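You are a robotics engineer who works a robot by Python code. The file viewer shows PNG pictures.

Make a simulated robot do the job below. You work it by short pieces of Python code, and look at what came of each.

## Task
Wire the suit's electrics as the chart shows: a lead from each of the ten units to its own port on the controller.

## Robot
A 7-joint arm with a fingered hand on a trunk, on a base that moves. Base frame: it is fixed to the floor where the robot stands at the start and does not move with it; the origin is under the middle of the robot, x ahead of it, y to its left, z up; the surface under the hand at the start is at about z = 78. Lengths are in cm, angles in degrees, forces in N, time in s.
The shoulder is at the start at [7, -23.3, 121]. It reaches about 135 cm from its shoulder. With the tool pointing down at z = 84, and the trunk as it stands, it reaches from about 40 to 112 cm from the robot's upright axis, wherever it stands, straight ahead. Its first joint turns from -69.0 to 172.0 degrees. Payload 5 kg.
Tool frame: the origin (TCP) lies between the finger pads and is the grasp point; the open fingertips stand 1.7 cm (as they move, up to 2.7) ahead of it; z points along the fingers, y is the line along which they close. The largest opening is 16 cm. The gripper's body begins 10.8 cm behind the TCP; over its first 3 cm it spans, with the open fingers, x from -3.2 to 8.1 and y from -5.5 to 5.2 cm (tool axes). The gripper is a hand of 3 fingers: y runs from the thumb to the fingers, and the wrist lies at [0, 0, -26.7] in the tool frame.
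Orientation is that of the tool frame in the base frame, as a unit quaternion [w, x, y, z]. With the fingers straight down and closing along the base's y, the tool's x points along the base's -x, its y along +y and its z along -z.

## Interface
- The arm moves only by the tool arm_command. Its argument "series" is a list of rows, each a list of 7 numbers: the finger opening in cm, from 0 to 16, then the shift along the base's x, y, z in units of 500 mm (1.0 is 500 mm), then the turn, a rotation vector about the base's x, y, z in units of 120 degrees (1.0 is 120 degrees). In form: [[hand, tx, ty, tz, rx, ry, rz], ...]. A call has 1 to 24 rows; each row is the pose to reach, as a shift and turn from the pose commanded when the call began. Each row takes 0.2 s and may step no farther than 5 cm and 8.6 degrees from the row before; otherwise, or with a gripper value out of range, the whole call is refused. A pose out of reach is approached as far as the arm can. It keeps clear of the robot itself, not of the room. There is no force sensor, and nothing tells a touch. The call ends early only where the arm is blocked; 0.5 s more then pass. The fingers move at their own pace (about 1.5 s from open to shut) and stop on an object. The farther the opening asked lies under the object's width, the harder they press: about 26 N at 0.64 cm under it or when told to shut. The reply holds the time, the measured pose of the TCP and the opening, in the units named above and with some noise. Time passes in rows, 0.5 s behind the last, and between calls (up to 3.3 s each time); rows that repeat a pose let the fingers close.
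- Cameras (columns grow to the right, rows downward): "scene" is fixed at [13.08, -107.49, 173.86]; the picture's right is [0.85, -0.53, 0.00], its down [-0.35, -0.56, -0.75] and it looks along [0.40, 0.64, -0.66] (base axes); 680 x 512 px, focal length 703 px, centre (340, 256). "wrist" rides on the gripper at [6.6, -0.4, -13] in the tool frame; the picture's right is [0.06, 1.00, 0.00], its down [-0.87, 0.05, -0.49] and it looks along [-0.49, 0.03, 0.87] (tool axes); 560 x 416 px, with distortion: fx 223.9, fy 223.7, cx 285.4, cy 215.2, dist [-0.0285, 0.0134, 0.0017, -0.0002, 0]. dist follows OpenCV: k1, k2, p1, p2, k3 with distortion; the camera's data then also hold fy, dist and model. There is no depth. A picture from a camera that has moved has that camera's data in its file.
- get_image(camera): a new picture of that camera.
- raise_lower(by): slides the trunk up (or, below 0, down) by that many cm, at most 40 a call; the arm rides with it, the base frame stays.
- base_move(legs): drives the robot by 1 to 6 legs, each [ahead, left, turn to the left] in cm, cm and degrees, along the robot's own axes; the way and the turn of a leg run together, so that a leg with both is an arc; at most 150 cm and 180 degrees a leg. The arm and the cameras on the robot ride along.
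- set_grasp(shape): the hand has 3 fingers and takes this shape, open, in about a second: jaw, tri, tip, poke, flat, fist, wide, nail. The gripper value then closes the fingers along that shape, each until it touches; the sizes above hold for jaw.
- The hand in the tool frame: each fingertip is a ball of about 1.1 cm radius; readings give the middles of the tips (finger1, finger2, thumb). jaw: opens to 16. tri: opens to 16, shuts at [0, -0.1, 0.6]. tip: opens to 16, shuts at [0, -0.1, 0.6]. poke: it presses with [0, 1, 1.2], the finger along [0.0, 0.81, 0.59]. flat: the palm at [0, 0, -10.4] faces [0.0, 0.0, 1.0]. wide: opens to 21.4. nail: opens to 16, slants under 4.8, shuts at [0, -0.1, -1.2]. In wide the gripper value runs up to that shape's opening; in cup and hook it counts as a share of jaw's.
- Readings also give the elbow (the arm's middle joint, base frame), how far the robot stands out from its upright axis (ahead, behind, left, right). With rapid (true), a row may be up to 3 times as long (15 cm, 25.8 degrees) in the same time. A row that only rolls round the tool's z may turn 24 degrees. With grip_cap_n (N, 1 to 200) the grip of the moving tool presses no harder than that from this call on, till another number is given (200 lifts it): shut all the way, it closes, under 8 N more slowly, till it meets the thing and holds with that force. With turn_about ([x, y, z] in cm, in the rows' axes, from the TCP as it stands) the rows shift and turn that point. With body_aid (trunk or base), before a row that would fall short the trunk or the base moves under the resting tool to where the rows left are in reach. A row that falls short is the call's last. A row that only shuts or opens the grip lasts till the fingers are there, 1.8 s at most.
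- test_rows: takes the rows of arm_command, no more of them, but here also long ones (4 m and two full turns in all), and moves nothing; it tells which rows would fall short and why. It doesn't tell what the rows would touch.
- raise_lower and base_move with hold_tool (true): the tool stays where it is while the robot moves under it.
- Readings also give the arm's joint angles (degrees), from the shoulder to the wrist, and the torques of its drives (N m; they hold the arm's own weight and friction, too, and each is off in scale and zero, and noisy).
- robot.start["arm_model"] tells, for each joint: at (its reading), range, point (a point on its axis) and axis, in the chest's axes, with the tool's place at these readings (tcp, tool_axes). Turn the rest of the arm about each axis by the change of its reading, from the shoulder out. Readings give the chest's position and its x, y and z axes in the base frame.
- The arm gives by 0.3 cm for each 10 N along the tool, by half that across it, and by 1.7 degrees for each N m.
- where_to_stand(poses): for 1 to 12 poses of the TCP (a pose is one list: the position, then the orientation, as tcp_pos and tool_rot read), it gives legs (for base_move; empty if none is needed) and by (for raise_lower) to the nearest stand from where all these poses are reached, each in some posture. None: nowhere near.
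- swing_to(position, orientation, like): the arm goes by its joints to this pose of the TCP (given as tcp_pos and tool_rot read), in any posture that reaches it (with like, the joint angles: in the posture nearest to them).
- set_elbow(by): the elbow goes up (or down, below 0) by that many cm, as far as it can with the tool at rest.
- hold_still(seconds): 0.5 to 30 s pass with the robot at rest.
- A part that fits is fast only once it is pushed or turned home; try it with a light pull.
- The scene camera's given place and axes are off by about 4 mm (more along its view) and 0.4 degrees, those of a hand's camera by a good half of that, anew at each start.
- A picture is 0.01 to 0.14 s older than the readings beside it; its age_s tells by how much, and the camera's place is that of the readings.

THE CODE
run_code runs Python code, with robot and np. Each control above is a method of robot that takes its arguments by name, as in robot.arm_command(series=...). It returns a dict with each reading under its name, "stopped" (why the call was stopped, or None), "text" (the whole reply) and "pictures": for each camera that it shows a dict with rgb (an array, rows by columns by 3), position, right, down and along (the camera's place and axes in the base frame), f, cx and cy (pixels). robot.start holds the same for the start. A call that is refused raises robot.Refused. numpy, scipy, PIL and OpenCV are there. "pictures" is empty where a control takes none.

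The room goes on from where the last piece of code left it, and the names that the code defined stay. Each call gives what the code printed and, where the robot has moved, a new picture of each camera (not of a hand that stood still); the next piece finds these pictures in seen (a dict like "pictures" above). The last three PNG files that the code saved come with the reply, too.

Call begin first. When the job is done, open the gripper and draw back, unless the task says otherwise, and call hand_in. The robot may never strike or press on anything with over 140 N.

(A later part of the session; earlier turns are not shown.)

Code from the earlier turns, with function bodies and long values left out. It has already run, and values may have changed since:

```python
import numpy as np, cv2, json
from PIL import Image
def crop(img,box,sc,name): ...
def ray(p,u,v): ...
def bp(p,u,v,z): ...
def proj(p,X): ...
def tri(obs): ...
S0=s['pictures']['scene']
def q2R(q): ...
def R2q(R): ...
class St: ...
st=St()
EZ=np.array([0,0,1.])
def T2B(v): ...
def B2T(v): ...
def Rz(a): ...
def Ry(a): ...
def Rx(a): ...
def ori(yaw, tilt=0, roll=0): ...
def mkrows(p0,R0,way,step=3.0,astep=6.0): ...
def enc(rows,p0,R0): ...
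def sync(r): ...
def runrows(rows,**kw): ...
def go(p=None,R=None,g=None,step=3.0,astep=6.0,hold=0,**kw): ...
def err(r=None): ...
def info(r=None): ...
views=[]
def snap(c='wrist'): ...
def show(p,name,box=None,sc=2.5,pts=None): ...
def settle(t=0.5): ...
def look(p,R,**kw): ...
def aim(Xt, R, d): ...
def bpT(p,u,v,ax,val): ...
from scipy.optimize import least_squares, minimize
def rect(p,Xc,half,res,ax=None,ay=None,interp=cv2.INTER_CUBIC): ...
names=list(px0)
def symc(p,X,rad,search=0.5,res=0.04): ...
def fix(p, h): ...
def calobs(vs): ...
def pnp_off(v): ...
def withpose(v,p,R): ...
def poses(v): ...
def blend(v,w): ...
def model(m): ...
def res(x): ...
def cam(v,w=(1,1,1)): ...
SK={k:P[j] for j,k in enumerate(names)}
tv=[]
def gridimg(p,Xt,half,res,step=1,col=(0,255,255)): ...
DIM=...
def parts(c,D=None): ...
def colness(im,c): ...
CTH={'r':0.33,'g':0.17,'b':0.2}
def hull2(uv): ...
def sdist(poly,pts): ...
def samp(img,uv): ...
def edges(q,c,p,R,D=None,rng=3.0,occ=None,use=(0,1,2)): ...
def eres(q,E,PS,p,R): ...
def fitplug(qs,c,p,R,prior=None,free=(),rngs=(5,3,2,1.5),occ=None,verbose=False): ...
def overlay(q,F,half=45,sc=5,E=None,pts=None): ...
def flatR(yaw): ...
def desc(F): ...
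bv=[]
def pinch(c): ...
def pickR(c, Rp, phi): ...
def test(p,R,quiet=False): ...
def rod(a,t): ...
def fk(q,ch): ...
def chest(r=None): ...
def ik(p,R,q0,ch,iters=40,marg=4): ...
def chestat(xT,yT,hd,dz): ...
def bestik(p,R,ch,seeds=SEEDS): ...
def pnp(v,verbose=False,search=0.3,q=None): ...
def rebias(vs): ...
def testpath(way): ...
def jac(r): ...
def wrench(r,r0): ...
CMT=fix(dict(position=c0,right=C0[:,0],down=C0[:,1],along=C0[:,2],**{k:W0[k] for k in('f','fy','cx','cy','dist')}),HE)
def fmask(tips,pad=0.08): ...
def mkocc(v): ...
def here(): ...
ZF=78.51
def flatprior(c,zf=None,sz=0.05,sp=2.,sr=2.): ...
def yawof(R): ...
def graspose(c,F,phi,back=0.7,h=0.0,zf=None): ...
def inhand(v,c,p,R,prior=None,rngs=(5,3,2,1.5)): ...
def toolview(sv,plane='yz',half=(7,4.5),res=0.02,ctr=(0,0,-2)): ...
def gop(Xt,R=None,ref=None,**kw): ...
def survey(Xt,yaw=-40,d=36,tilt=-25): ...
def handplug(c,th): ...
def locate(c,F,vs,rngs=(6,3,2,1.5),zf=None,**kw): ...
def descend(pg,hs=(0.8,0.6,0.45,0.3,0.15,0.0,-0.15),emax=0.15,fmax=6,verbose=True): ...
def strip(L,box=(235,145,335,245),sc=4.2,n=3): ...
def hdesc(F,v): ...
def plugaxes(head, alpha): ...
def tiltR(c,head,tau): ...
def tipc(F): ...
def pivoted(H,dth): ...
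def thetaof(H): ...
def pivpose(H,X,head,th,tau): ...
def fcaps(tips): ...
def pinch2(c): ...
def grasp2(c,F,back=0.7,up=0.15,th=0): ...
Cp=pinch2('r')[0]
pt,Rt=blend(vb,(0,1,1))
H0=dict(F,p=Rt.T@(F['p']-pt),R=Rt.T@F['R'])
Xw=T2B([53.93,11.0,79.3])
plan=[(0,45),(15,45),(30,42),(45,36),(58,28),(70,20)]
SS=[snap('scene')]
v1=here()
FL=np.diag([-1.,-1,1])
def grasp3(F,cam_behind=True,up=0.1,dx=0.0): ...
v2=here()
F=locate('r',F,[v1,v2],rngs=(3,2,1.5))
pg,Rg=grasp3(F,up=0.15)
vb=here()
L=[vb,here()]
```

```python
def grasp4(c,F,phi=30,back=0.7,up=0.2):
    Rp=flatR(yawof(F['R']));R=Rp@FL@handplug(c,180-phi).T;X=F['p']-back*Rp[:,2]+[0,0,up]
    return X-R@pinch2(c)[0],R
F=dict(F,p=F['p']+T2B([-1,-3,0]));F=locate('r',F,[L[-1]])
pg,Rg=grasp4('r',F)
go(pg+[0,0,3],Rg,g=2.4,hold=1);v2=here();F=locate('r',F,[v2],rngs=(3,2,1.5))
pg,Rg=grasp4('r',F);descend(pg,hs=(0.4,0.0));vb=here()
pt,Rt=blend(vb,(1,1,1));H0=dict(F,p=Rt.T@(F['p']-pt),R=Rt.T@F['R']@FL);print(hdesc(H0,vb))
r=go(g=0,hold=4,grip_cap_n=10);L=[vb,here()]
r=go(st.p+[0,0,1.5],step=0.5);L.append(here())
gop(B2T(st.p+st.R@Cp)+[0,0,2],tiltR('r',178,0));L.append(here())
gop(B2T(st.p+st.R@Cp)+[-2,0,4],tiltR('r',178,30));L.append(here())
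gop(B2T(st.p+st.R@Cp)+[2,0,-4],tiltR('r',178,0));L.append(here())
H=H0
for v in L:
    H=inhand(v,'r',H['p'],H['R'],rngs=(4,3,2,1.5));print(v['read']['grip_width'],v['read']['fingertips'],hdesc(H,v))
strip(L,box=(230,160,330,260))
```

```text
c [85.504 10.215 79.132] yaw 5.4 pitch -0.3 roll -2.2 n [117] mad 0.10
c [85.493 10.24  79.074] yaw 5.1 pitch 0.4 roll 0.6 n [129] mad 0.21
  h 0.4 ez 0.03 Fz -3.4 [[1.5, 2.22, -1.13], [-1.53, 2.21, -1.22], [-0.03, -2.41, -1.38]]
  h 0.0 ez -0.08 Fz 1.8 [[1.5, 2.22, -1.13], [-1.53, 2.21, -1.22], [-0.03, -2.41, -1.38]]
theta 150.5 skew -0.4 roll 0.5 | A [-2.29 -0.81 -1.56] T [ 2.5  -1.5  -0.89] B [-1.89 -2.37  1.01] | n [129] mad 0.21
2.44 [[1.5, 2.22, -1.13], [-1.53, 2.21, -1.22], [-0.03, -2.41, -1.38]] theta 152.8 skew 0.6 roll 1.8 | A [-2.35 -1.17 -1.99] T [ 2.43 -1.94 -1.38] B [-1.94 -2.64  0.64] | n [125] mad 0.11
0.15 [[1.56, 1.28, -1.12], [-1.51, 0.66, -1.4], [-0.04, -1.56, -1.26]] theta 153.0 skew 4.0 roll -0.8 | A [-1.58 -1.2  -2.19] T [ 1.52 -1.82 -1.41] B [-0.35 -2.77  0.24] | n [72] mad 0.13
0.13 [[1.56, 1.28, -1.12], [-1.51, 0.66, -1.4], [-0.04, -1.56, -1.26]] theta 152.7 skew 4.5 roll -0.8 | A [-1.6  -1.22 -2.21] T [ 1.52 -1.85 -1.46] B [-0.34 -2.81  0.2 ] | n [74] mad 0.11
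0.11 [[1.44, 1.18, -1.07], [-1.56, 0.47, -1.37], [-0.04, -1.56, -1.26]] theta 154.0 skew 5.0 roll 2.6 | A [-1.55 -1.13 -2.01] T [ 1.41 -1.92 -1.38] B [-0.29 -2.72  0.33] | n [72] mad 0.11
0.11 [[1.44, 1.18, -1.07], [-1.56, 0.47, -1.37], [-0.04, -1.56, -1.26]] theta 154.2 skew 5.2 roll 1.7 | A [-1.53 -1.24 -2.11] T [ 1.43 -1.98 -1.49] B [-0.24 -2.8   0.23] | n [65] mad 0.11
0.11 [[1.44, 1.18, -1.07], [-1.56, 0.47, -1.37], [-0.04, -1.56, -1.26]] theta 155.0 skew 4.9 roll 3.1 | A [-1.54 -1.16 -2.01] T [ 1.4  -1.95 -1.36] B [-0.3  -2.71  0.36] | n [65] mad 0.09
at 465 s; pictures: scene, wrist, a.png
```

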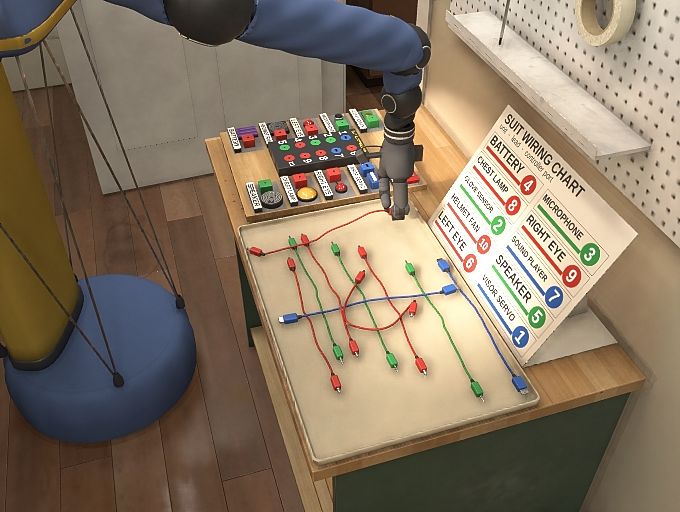

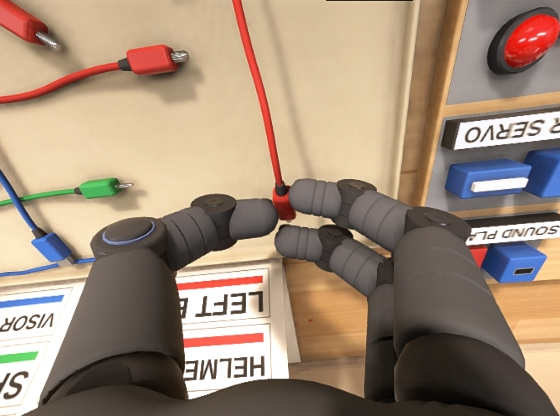

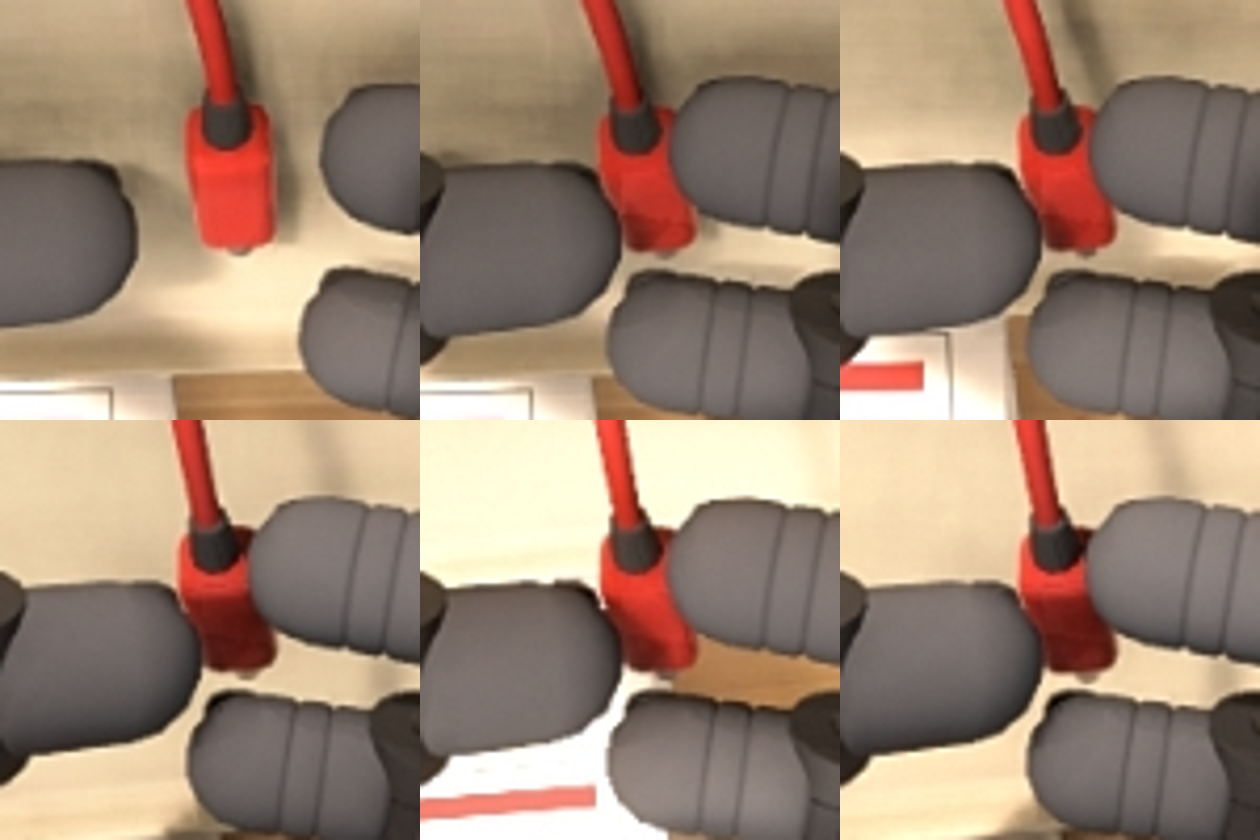

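```python
H0p=pivoted(H0,2)
Xw=T2B([91.5,13.0,79.25])
plan=[(152,-15),(140,-15),(125,-12),(110,-5),(92,4),(75,15)]
way=[pivpose(H0p,Xw+T2B([-1.5,0,1.5]),180,*plan[0]),pivpose(H0p,Xw+T2B([-0.6,0,0]),180,*plan[0])]+[pivpose(H0p,Xw,180,*k) for k in plan]
if testpath(way):
    go(*way[0]);go(*way[1],step=0.5);L=[here()];SS=[snap('scene')]
    for k in plan[1:]:
        go(*pivpose(H0p,Xw,180,*k),step=0.25,astep=2);v=here();L.append(v);SS.append(snap('scene'));print(k,v['read']['grip_width'],v['read']['fingertips'],err()[0])
        if v['read']['fingertips'][0][1]<0.85: break
    strip(L,box=(230,150,330,250));u=proj(S0,Xw)
    ims=[show(x,None,(u[0]-35,u[1]-45,u[0]+35,u[1]+15),6) for x in SS];ims+=[ims[0]*0]*(6-len(ims))
    Image.fromarray(np.vstack([np.hstack(ims[i:i+3]) for i in (0,3)])).save('b.png')
```

```text
STOP stopped in row 3: the arm was blocked; the commanded pose is now the measured one err 0.8955719546425696
time: 465.8
tcp_pos: [88.24, -11.77, 82.25]
tool_rot: [-0.112, 0.207, 0.972, 0.012]
grip_width: 0.11
shape: nail
fingertips: [[1.44, 1.18, -1.07], [-1.56, 0.47, -1.37], [-0.04, -1.56, -1.26]]
joint angles: [80.1, 15.1, -113.6, 53.6, -75.0, 12.3, 29.7]
joint torques: [54.1, -2.35, 13.6, -2.58, -0.77, 0.72, 0.25]
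elbow: [57.27, -10.68, 136.31]
joints allow a turn about the tool's z of: [150.0, -220.0]
trunk travel left (down, up): [-86.4, 7.6]
robot x, y, heading: [26.87, 52.54, -34.4]
stands out: [100.7, 28.0, 28.0, 45.0]
chest position: [26.89, 51.79, 147.28]
chest axes: [[0.8237, -0.5671, -0.004], [0.5671, 0.8237, 0.0036], [0.0012, -0.0053, 1.0]]
stopped in row 3: the arm was blocked; the commanded pose is now the measured one
Traceback (most recent call last):
  File "code51", line 7, in <module>
    go(*way[0]);go(*way[1],step=0.5);L=[here()];SS=[snap('scene')]
    ~~^^^^^^^^^
  File "code3", line 46, in go
    return runrows(rows,**kw)
  File "code3", line 41, in runrows
    print('STOP',r['stopped'],'err',e); print(r['text']); sync(r); raise RuntimeError('stopped')
                                                                   ^^^^^^^^^^^^^^^^^^^^^^^^^^^^^
RuntimeError: stopped
at 466 s; pictures: scene, wrist
```

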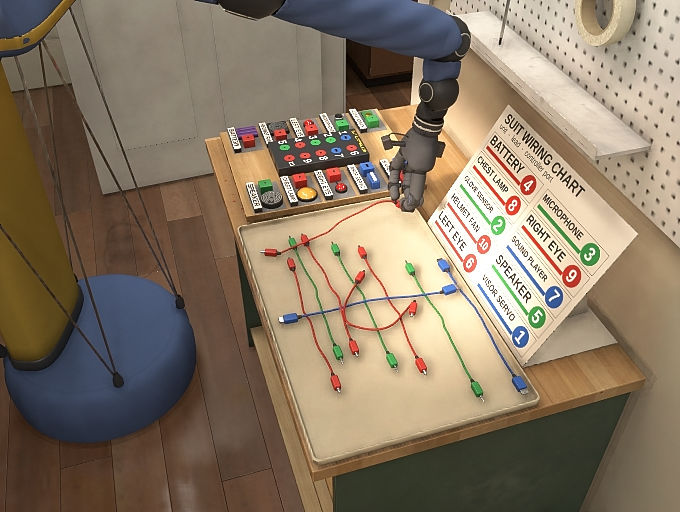

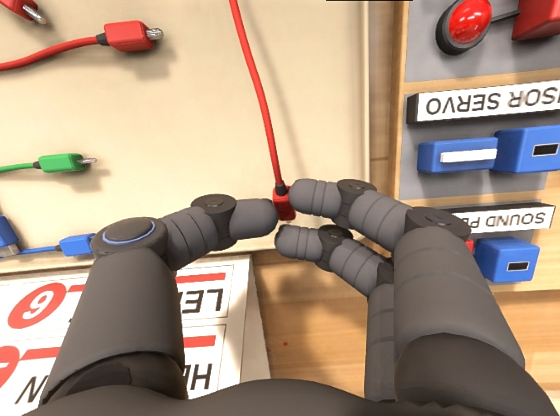

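```python
r=settle(1);print(r['tcp_pos'],r['joint torques'],r['joint angles'],r['chest position'])
pw_=fk(r['joint angles'],chest(r))[2];print([B2T(x).round(1).tolist() for x in pw_[3:]])
vs=[]
for d in ([0,0,1],[-0.5,0,0],[0,0,-0.5],[0.5,0,0]):
    go(st.p+T2B(d),step=0.5);vs.append(here());info()
rebias(vs)
sv=snap('scene');show(sv,'a.png',(360,0,520,240),4.5)
```

```text
[88.21, -11.79, 82.25] [56.64, -0.47, 14.57, -5.13, -0.75, 0.53, 0.07] [80.0, 14.8, -113.8, 53.1, -75.1, 12.5, 29.4] [26.78, 51.88, 147.48]
[[58.1, 5.3, 136.5], [95.3, 14.4, 117.9], [94.0, 12.6, 108.8], [92.7, 12.6, 103.5]]
t 468.3 T [88.274 12.479 83.19 ] err [ 0.15  0.14 -0.06] [-0.122 -0.089  0.123] w 0.11 J [82.3, 15.2, -116.8, 56.0, -73.4, 14.7, 31.8] elb [57.47, -11.17, 138.14]
t 469.5 T [87.842 12.317 83.15 ] err [ 0.172 -0.034 -0.1  ] [ 0.013 -0.001  0.111] w 0.11 J [82.3, 15.9, -116.6, 57.2, -73.3, 14.2, 32.3] elb [57.03, -11.49, 138.16]
t 470.5 T [87.768 12.432 82.66 ] err [ 0.132  0.096 -0.09 ] [0.024 0.111 0.001] w 0.11 J [81.9, 15.8, -116.6, 56.9, -73.1, 14.1, 32.2] elb [56.72, -11.16, 138.22]
t 471.6 T [88.381 12.28  82.83 ] err [ 0.2  -0.08  0.08] [0.024 0.111 0.001] w 0.11 J [81.9, 15.1, -116.8, 55.4, -73.2, 14.6, 31.5] elb [57.76, -11.11, 138.11]
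bias [ 0.138  0.043 -0.045] [ 0.048  0.065 -0.089]
at 472 s; pictures: scene, wrist, a.png
```

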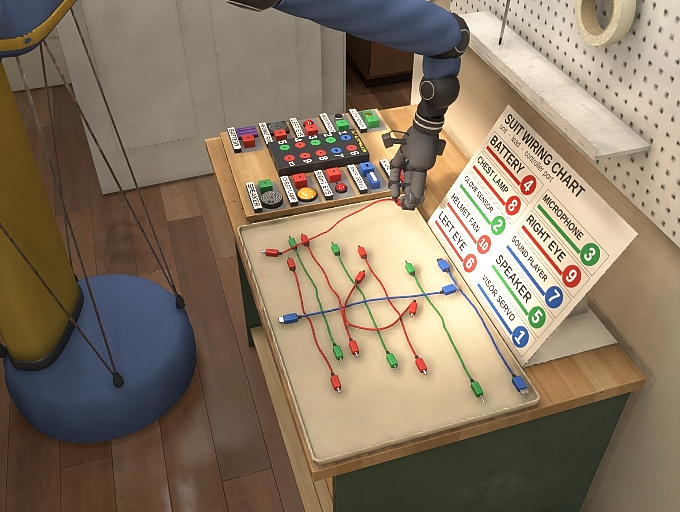

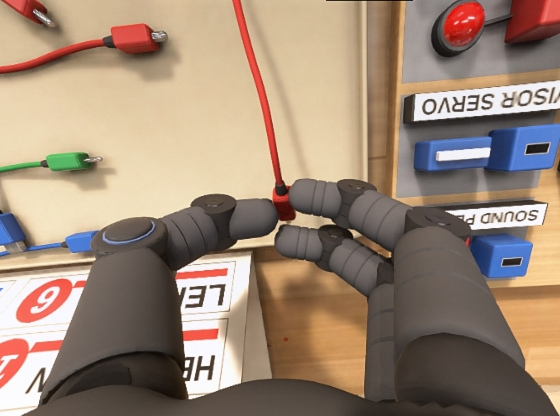

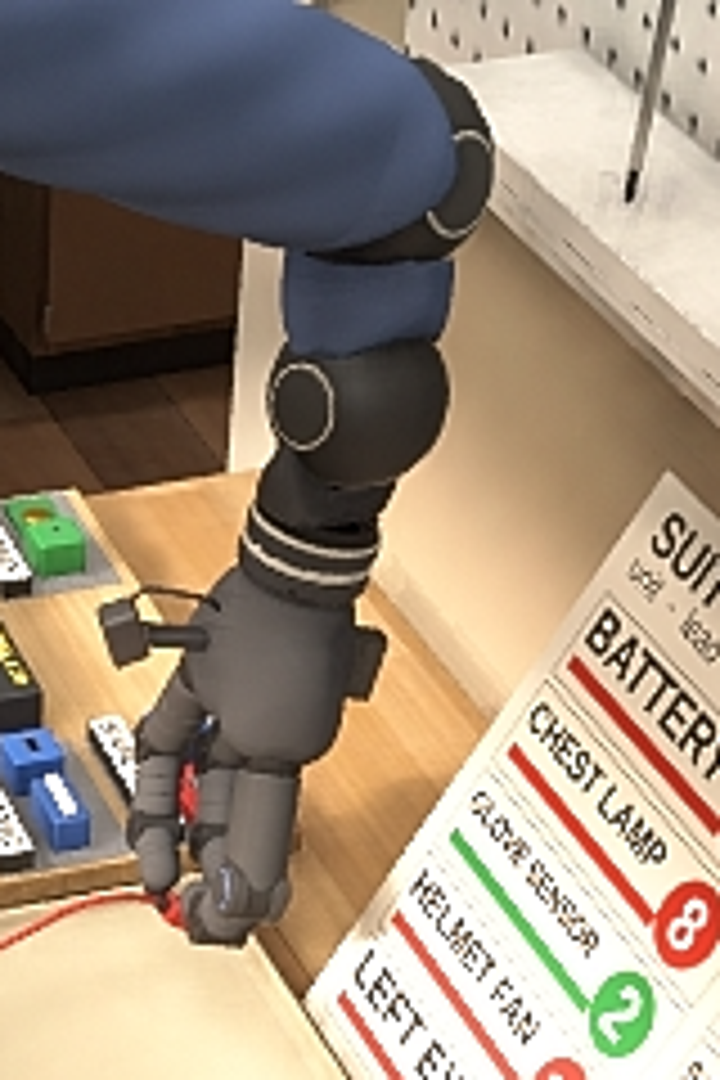

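```python
plan=[(152,-11),(140,-9),(125,-6),(110,0),(92,7),(75,15)]
go(*pivpose(H0p,Xw+T2B([-0.6,0,0]),180,*plan[0]),step=0.5,astep=2);L=[here()];SS=[snap('scene')]
for k in plan[1:]:
    go(*pivpose(H0p,Xw,180,*k),step=0.25,astep=1.5);v=here();L.append(v);SS.append(snap('scene'));print(k,v['read']['grip_width'],v['read']['fingertips'],err()[0])
    if v['read']['fingertips'][0][1]<0.85: break
strip(L,box=(230,150,330,250));u=proj(S0,Xw)
ims=[show(x,None,(u[0]-35,u[1]-45,u[0]+35,u[1]+15),6) for x in SS];ims+=[ims[0]*0]*(6-len(ims))
Image.fromarray(np.vstack([np.hstack(ims[i:i+3]) for i in (0,3)])).save('b.png')
```

```text
(140, -9) 0.1 [[1.44, 1.18, -1.07], [-1.56, 0.47, -1.37], [-0.04, -1.56, -1.26]] [ 0.084 -0.062  0.061]
(125, -6) 0.08 [[1.44, 1.18, -1.07], [-1.56, 0.47, -1.37], [-0.04, -1.56, -1.26]] [-0.114 -0.019  0.045]
(110, 0) 0.08 [[1.44, 1.18, -1.07], [-1.56, 0.47, -1.37], [-0.04, -1.56, -1.26]] [ 0.006 -0.108  0.083]
(92, 7) 0.06 [[1.44, 1.18, -1.07], [-1.56, 0.47, -1.37], [-0.04, -1.56, -1.26]] [-0.005 -0.019 -0.069]
(75, 15) 0.0 [[1.53, 0.69, -1.36], [-1.56, 0.47, -1.37], [0.04, -1.03, -1.49]] [-0.123  0.065 -0.024]
at 484 s; pictures: scene, wrist, a.png, b.png
```

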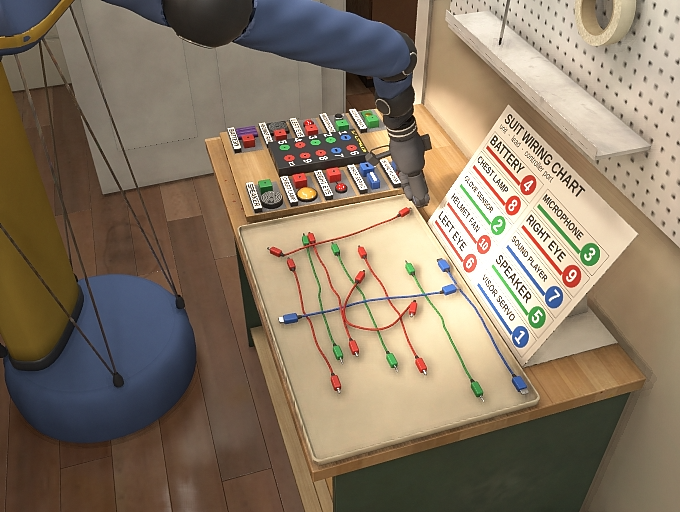

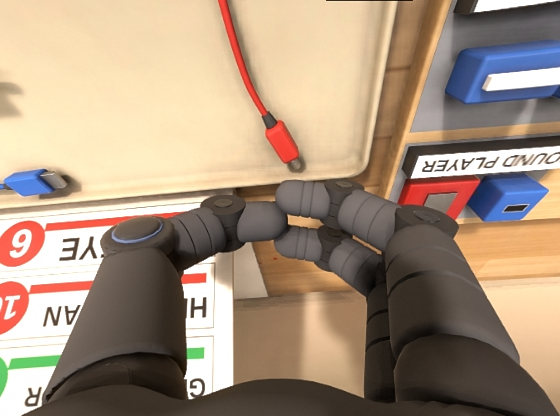

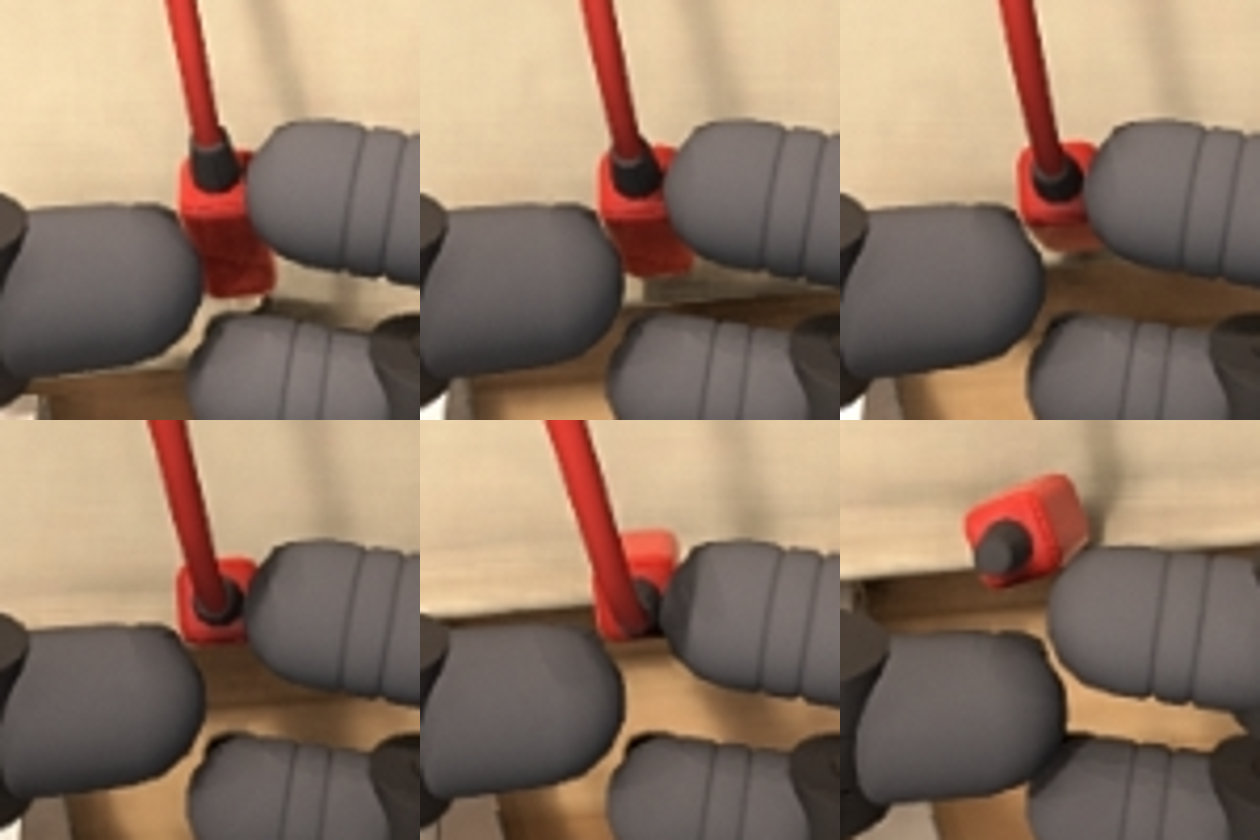

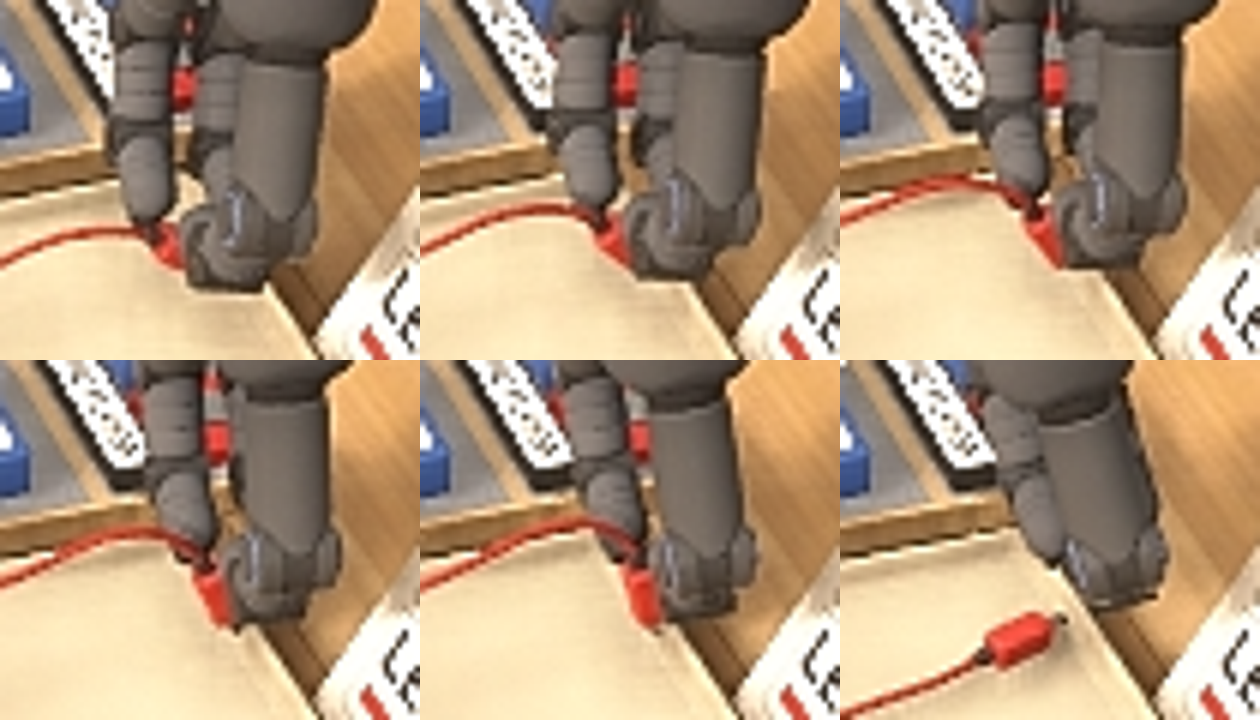

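```python
def findplugs(v,c,zc=79.16,region=None):
    q=cam(v);m=(colness(v['rgb'],c)>CTH[c]).astype(np.uint8);out=[]
    ctr=bp(q,285,190,zc) if region is None else T2B([region[0],region[1],zc]);half=12 if region is None else region[2];res=0.05
    im=rect(q,ctr,half,res);m=(colness(im,c)>CTH[c]).astype(np.uint8)
    m=cv2.morphologyEx(m,cv2.MORPH_OPEN,cv2.getStructuringElement(cv2.MORPH_ELLIPSE,(19,19)))
    n,lab,stt,cen=cv2.connectedComponentsWithStats(m)
    for i in range(1,n):
        if not 1.8<stt[i,4]*res*res<11: continue
        ys,xs=np.nonzero(lab==i);P=np.c_[xs*res-half,half-ys*res];mu=P.mean(0);w,V=np.linalg.eigh(np.cov(P.T))
        out.append((B2T(ctr)[:2]+mu,np.degrees(np.arctan2(V[1,1],V[0,1]))))
    return out
def acquire(c,Xt,yaw,v,zf=None,rad=3.5):
    zc=(ZF if zf is None else zf)+DIM[c]['h']/2;cand=findplugs(v,c,zc,(Xt[0],Xt[1],rad+3))
    xy,y=min(cand,key=lambda k:np.linalg.norm(k[0]-Xt[:2]))
    best=None
    for y0 in ([y if abs((y-yaw+180)%360-180)<90 else y+180]):
        F=locate(c,{'p':T2B([*xy,zc]),'R':flatR(y0)},[v],rngs=(6,4,3,2,1.5),zf=zf)
    return F
def holding(v): return v['read']['fingertips'][0][1]>0.92
def shift3(c,F,Xt,yaw,zf=None,zf2=None,lift=2.5,cam_behind=True):
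    pg,Rg=grasp3(F,cam_behind,up=0.15);go(pg+[0,0,3],Rg,g=DIM[c]['w']+1.2,hold=1);v=here();F=locate(c,F,[v],rngs=(3,2,1.5),zf=zf)
    pg,Rg=grasp3(F,cam_behind,up=0.15);go(pg,Rg,step=0.8);go(g=0,hold=4,grip_cap_n=10);go(st.p+[0,0,lift],step=0.7)
    v=here();assert holding(v),v['read']
    F2=dict(F,p=T2B([Xt[0],Xt[1],(ZF if zf2 is None else zf2)+DIM[c]['h']/2]),R=flatR(yaw));p2,R2=grasp3(F2,cam_behind,up=0.2)
    go(np.r_[p2[:2],max(st.p[2],p2[2]+lift)],R2,step=1.5,astep=5);go(p2,step=0.8);go(g=DIM[c]['w']+1.2,hold=3);go(st.p+[0,0,3.5],step=1.5)
    return acquire(c,np.array(Xt),yaw,here(),zf2)
def pick(c,F,phi=30,back=0.75,zf=None,cap=10,up=0.2):
    pg,Rg=grasp4(c,F,phi,back,up);go(pg+[0,0,2.5],Rg,g=DIM[c]['w']+1.0,hold=1,astep=5);v=here();F=locate(c,F,[v],rngs=(3,2,1.5),zf=zf,sz=0.02)
    pg,Rg=grasp4(c,F,phi,back,up);go(pg,Rg,step=0.6);vb=here()
    F=locate(c,F,[vb],rngs=(3,2,1.5),zf=zf,sz=0.02)
    pt,Rt=blend(vb,(1,1,1));H=dict(F,p=Rt.T@(F['p']-pt),R=Rt.T@F['R']@FL);l=H['R'].T@(Cp-H['p']);print('nail contact in plug frame',l,'err',err()[0])
    go(g=0,hold=4,grip_cap_n=cap);go(st.p+[0,0,1.5],step=0.5);v=here();print(v['read']['grip_width'],v['read']['fingertips'])
    assert holding(v)
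    return H,vb,v
go(st.p+[0,0,4],g=3);go(T2B([86,12,86]),tiltR('r',190,0));v=here()
F=acquire('r',np.array([89.5,13.3]),20,v)
F=shift3('r',F,[85,10.5],0)
H0,vb,vl=pick('r',F)
plan=[(152,-11),(140,-9),(125,-6),(112,-6),(100,-10)]
Xw=T2B([91.5,12.5,79.25])
go(*pivpose(H0,Xw+T2B([-2,0,1.0]),180,*plan[0]),step=1,astep=2.5);go(*pivpose(H0,Xw+T2B([-0.6,0,0]),180,*plan[0]),step=0.5,astep=2);L=[vb,vl,here()]
for k in plan[1:]: go(*pivpose(H0,Xw,180,*k),step=0.25,astep=1.5)
L.append(here());s1=snap('scene')
go(st.p+T2B([-1,0,0]),step=0.5);go(st.p+T2B([-1,0,3]),step=1);L.append(here());s2=snap('scene')
for v in L: print(v['read']['grip_width'],v['read']['fingertips'])
strip(L,box=(230,150,330,250));u=proj(S0,Xw)
Image.fromarray(np.hstack([show(x,None,(u[0]-35,u[1]-55,u[0]+35,u[1]+15),8) for x in (s1,s2)])).save('b.png')
```

```text
c [89.279 13.144 79.145] yaw 24.7 pitch -0.2 roll -1.7 n [96] mad 0.07
c [89.124 13.206 79.095] yaw 25.2 pitch -0.6 roll 0.1 n [116] mad 0.16
c [84.993 10.308 79.108] yaw -0.1 pitch -0.5 roll -0.5 n [117] mad 0.12
c [84.982 10.343 79.146] yaw 0.5 pitch 0.3 roll 0.8 n [127] mad 0.21
c [85.018 10.264 79.143] yaw 0.3 pitch -2.0 roll -2.8 n [118] mad 0.30
nail contact in plug frame [-0.027 -0.204 -0.741] err [ 0.067 -0.112  0.093]
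0.06 [[1.51, 1.34, -1.13], [-1.53, 0.6, -1.45], [0.02, -1.46, -1.35]]
STOP stopped in row 3: the arm was blocked; the commanded pose is now the measured one err 0.6964347831041837
time: 519.6
tcp_pos: [91.73, -12.58, 81.96]
tool_rot: [-0.062, 0.202, 0.977, 0.006]
grip_width: 0.06
shape: nail
fingertips: [[1.55, 1.1, -1.12], [-1.53, 0.6, -1.45], [0.06, -1.48, -1.23]]
joint angles: [80.6, 15.0, -114.8, 53.9, -69.0, 10.6, 30.6]
joint torques: [54.04, 2.01, 12.12, -4.14, -0.26, 0.69, 0.18]
elbow: [57.45, -10.6, 137.38]
joints allow a turn about the tool's z of: [150.0, -220.0]
trunk travel left (down, up): [-86.7, 7.3]
robot x, y, heading: [26.87, 52.54, -34.5]
stands out: [100.4, 28.0, 28.0, 44.9]
chest position: [27.01, 51.86, 147.71]
chest axes: [[0.8236, -0.5672, -0.0047], [0.5672, 0.8236, 0.0029], [0.0023, -0.0051, 1.0]]
stopped in row 3: the arm was blocked; the commanded pose is now the measured one
Traceback (most recent call last):
  File "code54", line 43, in <module>
    for k in plan[1:]: go(*pivpose(H0,Xw,180,*k),step=0.25,astep=1.5)
                       ~~^^^^^^^^^^^^^^^^^^^^^^^^^^^^^^^^^^^^^^^^^^^^
  File "code3", line 46, in go
    return runrows(rows,**kw)
  File "code3", line 41, in runrows
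    print('STOP',r['stopped'],'err',e); print(r['text']); sync(r); raise RuntimeError('stopped')
                                                                   ^^^^^^^^^^^^^^^^^^^^^^^^^^^^^
RuntimeError: stopped
at 520 s; pictures: scene, wrist
```

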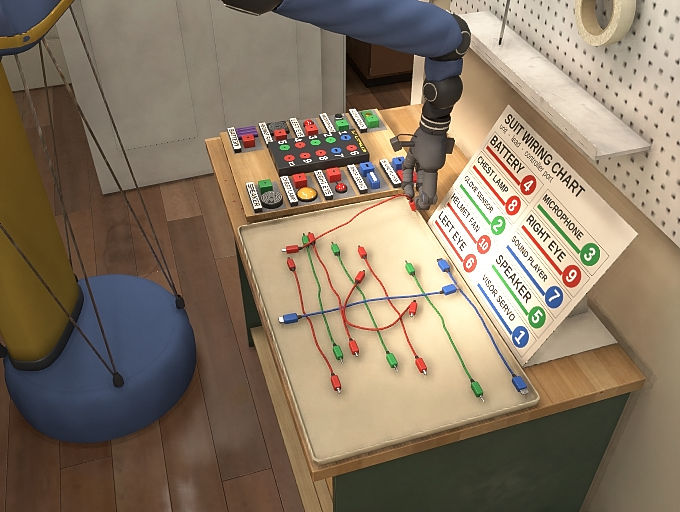

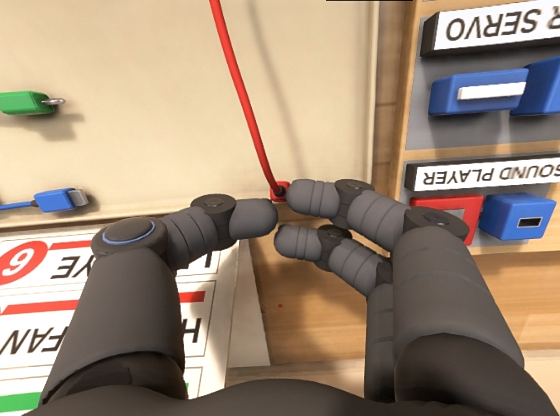

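```python
print('shelf edge',bpT(S0,597,156,0,100.3),bpT(S0,446,14,0,100.3))
go(st.p+T2B([-0.8,0,0]),step=0.4);go(st.p+T2B([-4,0,2.5]),step=1)
def keepout(p,R):
    for d,rad in((26.7,5.5),(36,6.5),(18,6),(13,7)):
        X=B2T(p-R[:,2]*d)
        dx=max(0,100-X[0]);dy=max(0,X[1]-23,-33-X[1]);dz=max(0,X[2]-122,114-X[2])
        if np.sqrt(dx*dx+dy*dy+dz*dz)<rad: return 'shelf'
        if X[0]>109-rad: return 'wall'
        if -35-rad<X[1]<7.5+rad and X[2]<105+rad and ((94.5-X[0])*0.87+(X[2]-78)*0.49)<rad*0.8: return 'chart'
    return None
_runrows=runrows
def runrows(rows,**kw):
    for p,R,g in rows[1:] if len(rows)>1 else rows:
        k=keepout(p,R)
        if k: raise RuntimeError('keepout %s at %s'%(k,B2T(p)))
    return _runrows(rows,**kw)
vs=[]
for d in ([0,0,0.5],[-0.5,0,0],[0,0,-0.5],[-0.5,0,0]):
    go(st.p+T2B(d),step=0.5);vs.append(here())
rebias(vs);info();print(vs[-1]['read'])
# scene camera: refine with the sockets
def scenecal():
    sv=snap('scene');q=dict(sv);q.pop('f32',None);ob=[]
    return sv
sv=snap('scene');u=proj(S0,st.p)
Hn=pivoted(H0,107-thetaof(H0));Fw=dict(Hn,p=st.p+st.R@Hn['p'],R=st.R@Hn['R'])
q=dict(CMT,rgb=vs[-1]['rgb'])
Image.fromarray(np.hstack([overlay(sv,Fw,30,10),overlay(q,Hn,30,10)])).save('a.png')
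```

```text
shelf edge [100.3   -30.096 118.955] [100.3    23.575 118.371]
bias [-0.002  0.025 -0.124] [0.053 0.009 0.021]
t 527.1 T [85.908 12.516 84.44 ] err [-0.02   0.041  0.104] [-0.065 -0.006  0.022] w 0.0 J [82.4, 22.7, -112.2, 69.3, -70.2, 5.2, 36.9] elb [51.89, -15.68, 139.31]
{'fingertips': [[1.45, 1.11, -1.01], [-1.44, 0.42, -1.36], [0.0, -1.4, -1.25]], 'grip_width': 0.0, 'joint angles': [82.4, 22.7, -112.2, 69.3, -70.2, 5.2, 36.9], 'joint torques': [50.31, 4.67, 15.57, -0.42, -0.27, 0.42, 0.34]}
at 527 s; pictures: scene, wrist, a.png
```

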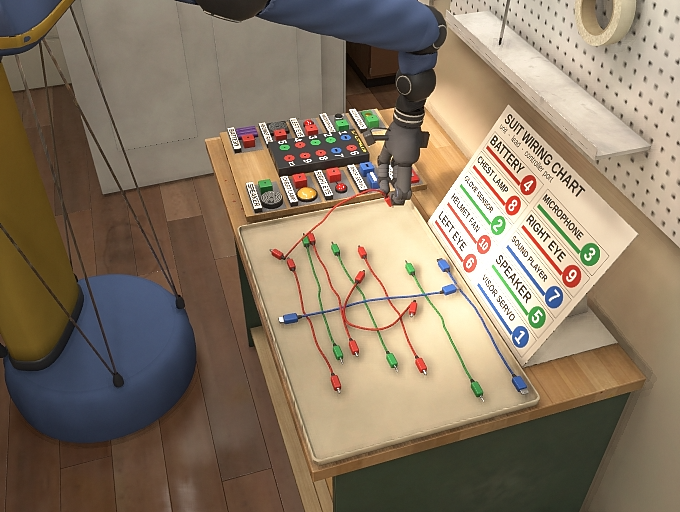

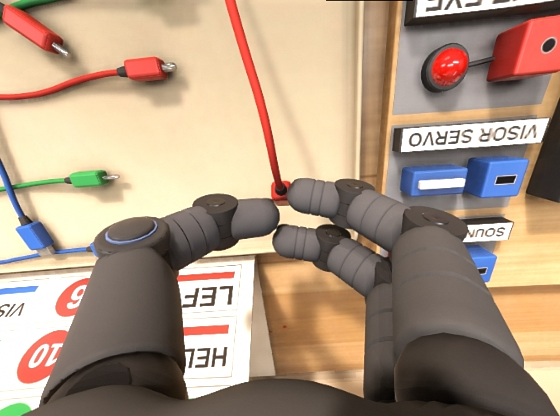

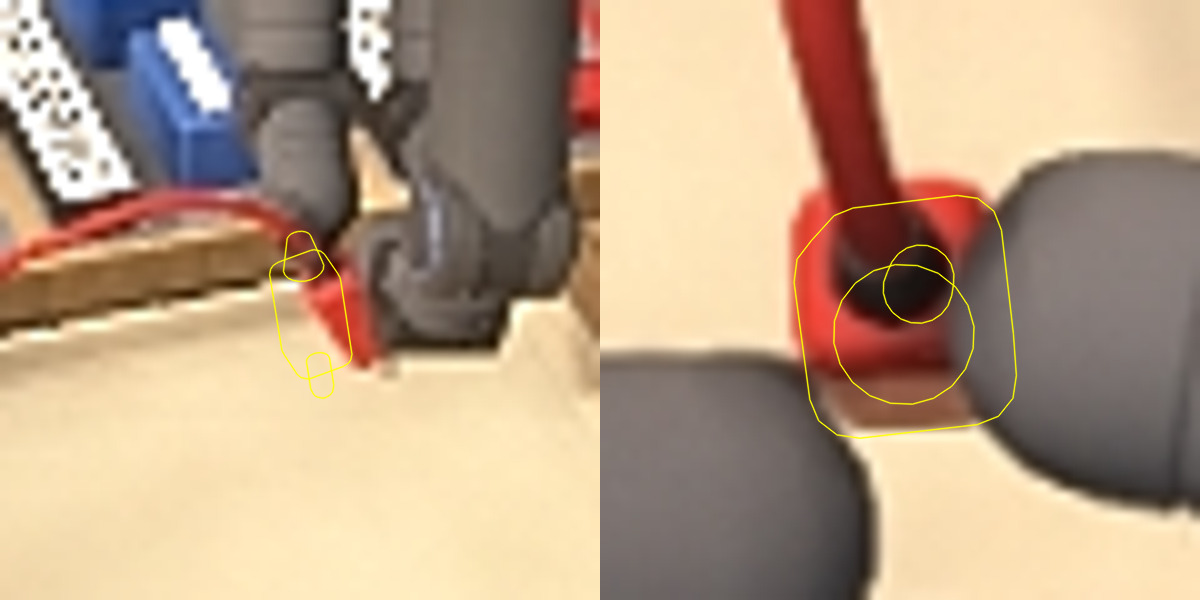

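```python
scs=[v for v in views if 'dist' not in v]
SV=dict(scs[0]);SV['rgb']=np.mean([x['rgb'] for x in scs[:4]],0).astype(np.uint8);SV.pop('f32',None)
# known plugs at the start
KP=[]
for c,X,yw,vv in (('r',[61.6,3.65],90,tv[1:]),('g',[63.35,9.9],91,tv[1:]),('r',[66.1,10.2],92,tv[1:]),('b',[58,-10.8],178,bv[:3]),('g',[71.4,5.4],90,[tv[1],tv[3],bv[3]]),('g',[84.1,-4.5],90,[bv[3],tv[0]]),('g',[72.5,-25.8],-90,[tv[0],bv[3]]),('r',[61.7,-27.7],-90,[tv[0],bv[0]])):
    F_=fitplug([cam(v) for v in vv],c,T2B([*X,79.15]),flatR(yw),prior=flatprior(c,sz=0.02,sp=1,sr=1),rngs=(4,3,2,1.5),occ=[mkocc(v) for v in vv]);KP.append((F_,vv));print(desc(F_))
HS=np.zeros(6)
for it in range(4):
    q=fix(SV,HS);q.pop('f32',None);ob=[]
    for k in names:
        X,c_,sd=symc(q,SK[k],1.3 if k.isdigit() else 0.9,1.2 if it==0 else 0.3,0.06)
        if k.isdigit() and c_<0.25: ob.append((k,proj(q,X)))
    Es=[edges(q,F_['c'],F_['p'],F_['R'],rng=2,use=(0,)) for F_,_ in KP] if it else []
    def f(h):
        q2=fix(SV,h)
        return np.concatenate([(proj(q2,SK[k])-u)/0.15 for k,u in ob]+[eres(q2,E,parts(F_['c']),F_['p'],F_['R'])/0.6 for E,(F_,_) in zip(Es,KP)]+[h/np.array([.5,.5,.5,.5,.5,.8])])
    o=least_squares(f,HS,loss='soft_l1');HS=o.x;print(len(ob),HS,np.abs(f(HS)[:2*len(ob)]).mean()*0.15)
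q=fix(SV,HS);q.pop('f32',None)
print('scene edge bias px',[round(float(np.median(eres(q,edges(q,F_['c'],F_['p'],F_['R'],rng=1.5,use=(0,)),parts(F_['c']),F_['p'],F_['R']))),2) for F_,_ in KP])
for F_,vv in KP:
    print(F_['c'],[ (round(float(np.linalg.norm(cam(v)['position']-F_['p']))),round(float(np.mean(eres(cam(v),E[E[:,0]==0],parts(F_['c']),F_['p'],F_['R']))),2)) for v,E in zip(vv,F_['Es']) if len(E)])
def scam(sv):
    q=fix(sv,HS);q.pop('f32',None);return q
ims=[overlay(q,F_,14,12) for F_,_ in KP]
Image.fromarray(np.vstack([np.hstack(ims[:4]),np.hstack(ims[4:])])).save('a.png')
show(q,'b.png',(220,100,430,220),6,proj(q,np.array([SK[k] for k in names])))
```

```text
c [61.582  3.636 79.182] yaw 90.6 pitch 0.5 roll 0.1 n [122, 128, 119] mad 0.24
c [63.359  9.897 79.163] yaw 91.0 pitch -0.1 roll 1.4 n [123, 126, 121] mad 0.17
c [66.113 10.167 79.164] yaw 92.5 pitch -0.4 roll -1.1 n [111, 108, 113] mad 0.18
c [ 57.979 -10.802  79.15 ] yaw 177.8 pitch -1.0 roll 0.6 n [131, 133, 123] mad 0.11
c [71.458  5.493 79.077] yaw 93.4 pitch 0.1 roll -1.1 n [122, 115, 129] mad 0.16
c [84.077 -4.461 79.158] yaw 90.5 pitch -0.0 roll -0.5 n [102, 59] mad 0.08
c [ 72.554 -25.827  79.163] yaw -87.3 pitch -0.4 roll -0.8 n [67, 92] mad 0.15
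c [ 61.853 -27.615  79.164] yaw -89.5 pitch -0.9 roll 0.6 n [65, 107] mad 0.11
10 [-0.078 -0.283  0.055  0.071 -0.019  0.221] 1.3781913771688907
10 [-0.174 -0.342  0.035  0.249 -0.225 -0.168] 0.06005143765140275
10 [-0.171 -0.349  0.04   0.268 -0.216 -0.174] 0.06349575790817993
10 [-0.174 -0.355  0.046  0.282 -0.222 -0.183] 0.06415784317324977
scene edge bias px [-0.0, -0.04, 0.05, 0.06, 0.06, 0.12, 0.07, 0.03]
r [(19, 0.36), (18, 0.15), (18, 0.14)]
g [(20, -0.03), (20, 0.21), (21, 0.11)]
r [(20, 0.17), (21, 0.18), (21, 0.1)]
b [(19, 0.03), (19, 0.15), (20, 0.15)]
g [(21, 0.3), (21, 0.16), (26, 0.04)]
g [(25, 0.06), (41, 0.04)]
g [(41, -0.04), (32, 0.09)]
r [(42, 0.01), (26, 0.13)]
at 527 s; pictures: a.png, b.png
```

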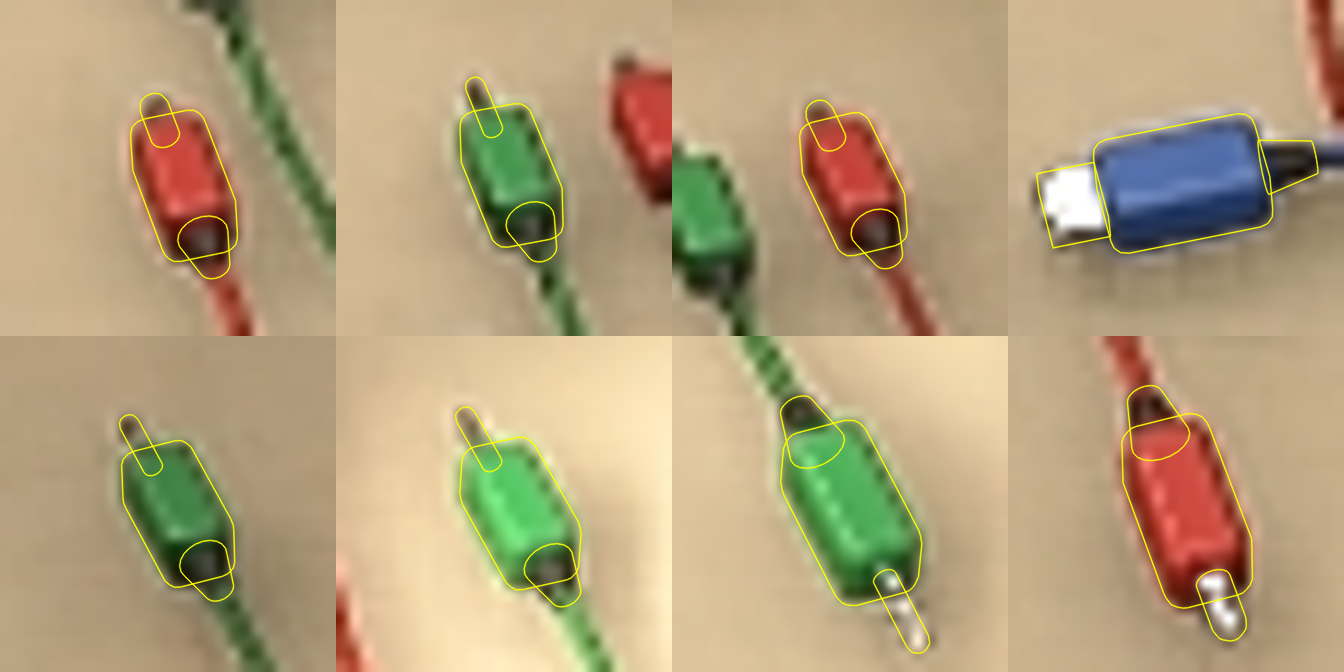

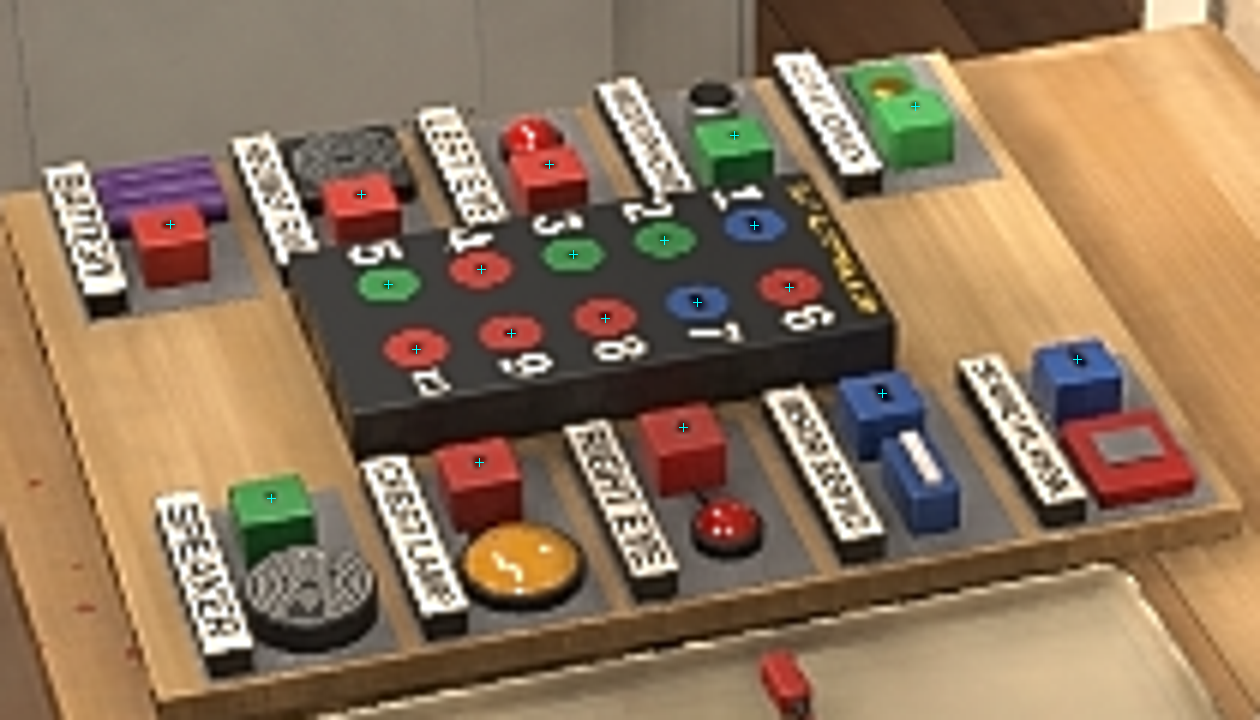

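```python
for c in 'rg': DIM[c].update(w=1.275,h=1.275,L=2.555)
def cordocc(v,c):
    return None
def capocc(q,pt,Rt,tips,pad=0.15):
    caps=[(pt+Rt@a,pt+Rt@b,r) for a,b,r in fcaps(tips)]+[(pt+Rt@np.array([0,y,-11.]),pt+Rt@np.array([0,y*0.3,-20.]),3.5) for y in (-2.5,0,2.5)]
    Cs=np.concatenate([a+(b-a)*np.linspace(0,1,6)[:,None] for a,b,r in caps]);Rs=np.repeat([r for a,b,r in caps],6)
    def oc(uv,X):
        d=q['position']-X;d/=np.linalg.norm(d,axis=1)[:,None];rel=Cs[None]-X[:,None];t=(rel*d[:,None]).sum(-1)
        pr=np.linalg.norm(rel-t[...,None]*d[:,None],axis=-1)
        return ((pr<Rs+pad)&(t>-0.3)).any(1)
    return oc
def toolfrom(q):
    C=np.c_[q['right'],q['down'],q['along']];Cm=np.c_[CMT['right'],CMT['down'],CMT['along']]
    Rt=C@Cm.T;return q['position']-Rt@CMT['position'],Rt
def pinchprior(c,pt,Rt,l0=(0,-0.2,-0.8),sl=(0.12,0.2,0.2),sk=4):
    C,n,w,g=pinch2(c)
    def pr(p,R):
        l=R.T@(pt+Rt@C-p);nw=R.T@(Rt@n)
        return np.r_[(l-l0)/np.array(sl),(np.degrees(np.arcsin(nw[1]))-0)/sk,(np.degrees(np.arcsin(nw[2]))-0)/sk]
    return pr
def measure(H,scene=True,ths=(0,),name='a.png',usepnp=True,**kw):
    c=H['c'];v=here();q=pnp(v,True)[0] if usepnp else cam(v);q.pop('f32',None);pt,Rt=toolfrom(q);qs=[q];oc=[mkocc(v)]
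    qs2=scam(snap('scene'))
    if scene: qs.append(qs2);oc.append(capocc(qs2,pt,Rt,v['read']['fingertips']))
    best=None
    for d in ths:
        G=pivoted(H,d);F=fitplug(qs,c,pt+Rt@G['p'],Rt@G['R'],prior=pinchprior(c,pt,Rt,**kw),rngs=(4,3,2,1.5),occ=oc)
        sc=0
        for qq,E in zip(qs,F['Es']):
            if len(E): E=E[E[:,0]<2];sc+=np.exp(-(eres(qq,E,parts(c),F['p'],F['R'])/0.4)**2).sum()
        if best is None or sc>best[0]: best=(sc,F)
    F=best[1];H2=dict(F,p=Rt.T@(F['p']-pt),R=Rt.T@F['R']);a=B2T(F['R'][:,2])
    print('theta %.1f'%thetaof(H2),'axis',a,'tip',B2T(tipc(F)),'contact',F['R'].T@(pt+Rt@Cp-F['p']),'n',F['n'],'mad %.2f'%F['mad'],'tool off',B2T(pt-st.p),v['read']['fingertips'])
    if name: Image.fromarray(np.hstack([overlay(q,F,35,9,F['Es'][0]),overlay(qs2,F,21,15,F['Es'][1] if scene else None)])).save(name)
    return H2,F,v,pt,Rt
Hn=pivoted(H0,123-thetaof(H0))
go(st.p+[0,0,4],step=1.5)
p_,R_=pivpose(Hn,SK['reye']+[0,0,1.5],180,123,-12)
print(testpath([(p_+[0,0,2],R_),(p_,R_)]))
go(p_+[0,0,2],R_,step=1.5,astep=3);go(p_,step=1);info()
Hn,Fw,v,pt,Rt=measure(Hn,ths=(-8,0,8,16));print(B2T(SK['reye']))
```

```text
True
t 531.9 T [77.695 28.833 85.96 ] err [ 0.107  0.158 -0.039] [ 0.24  -0.088  0.082] w 0.0 J [85.4, 17.3, -116.5, 86.0, -69.6, 6.5, 57.7] elb [56.2, -12.35, 142.04]
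pnp 10 rot [-0.008  0.03  -0.089] shift [-0.043 -0.004  0.026] res 0.04271255271394878
theta 149.5 axis [ 0.734  0.105 -0.671] tip [78.325 28.72  84.312] contact [-0.277 -0.494 -0.334] n [32, 10] mad 0.14 tool off [-0.024  0.05   0.008] [[1.51, 1.06, -1.1], [-1.44, 0.42, -1.36], [0.0, -1.4, -1.25]]
[77.73  28.667 82.114]
at 532 s; pictures: scene, wrist, a.png
```

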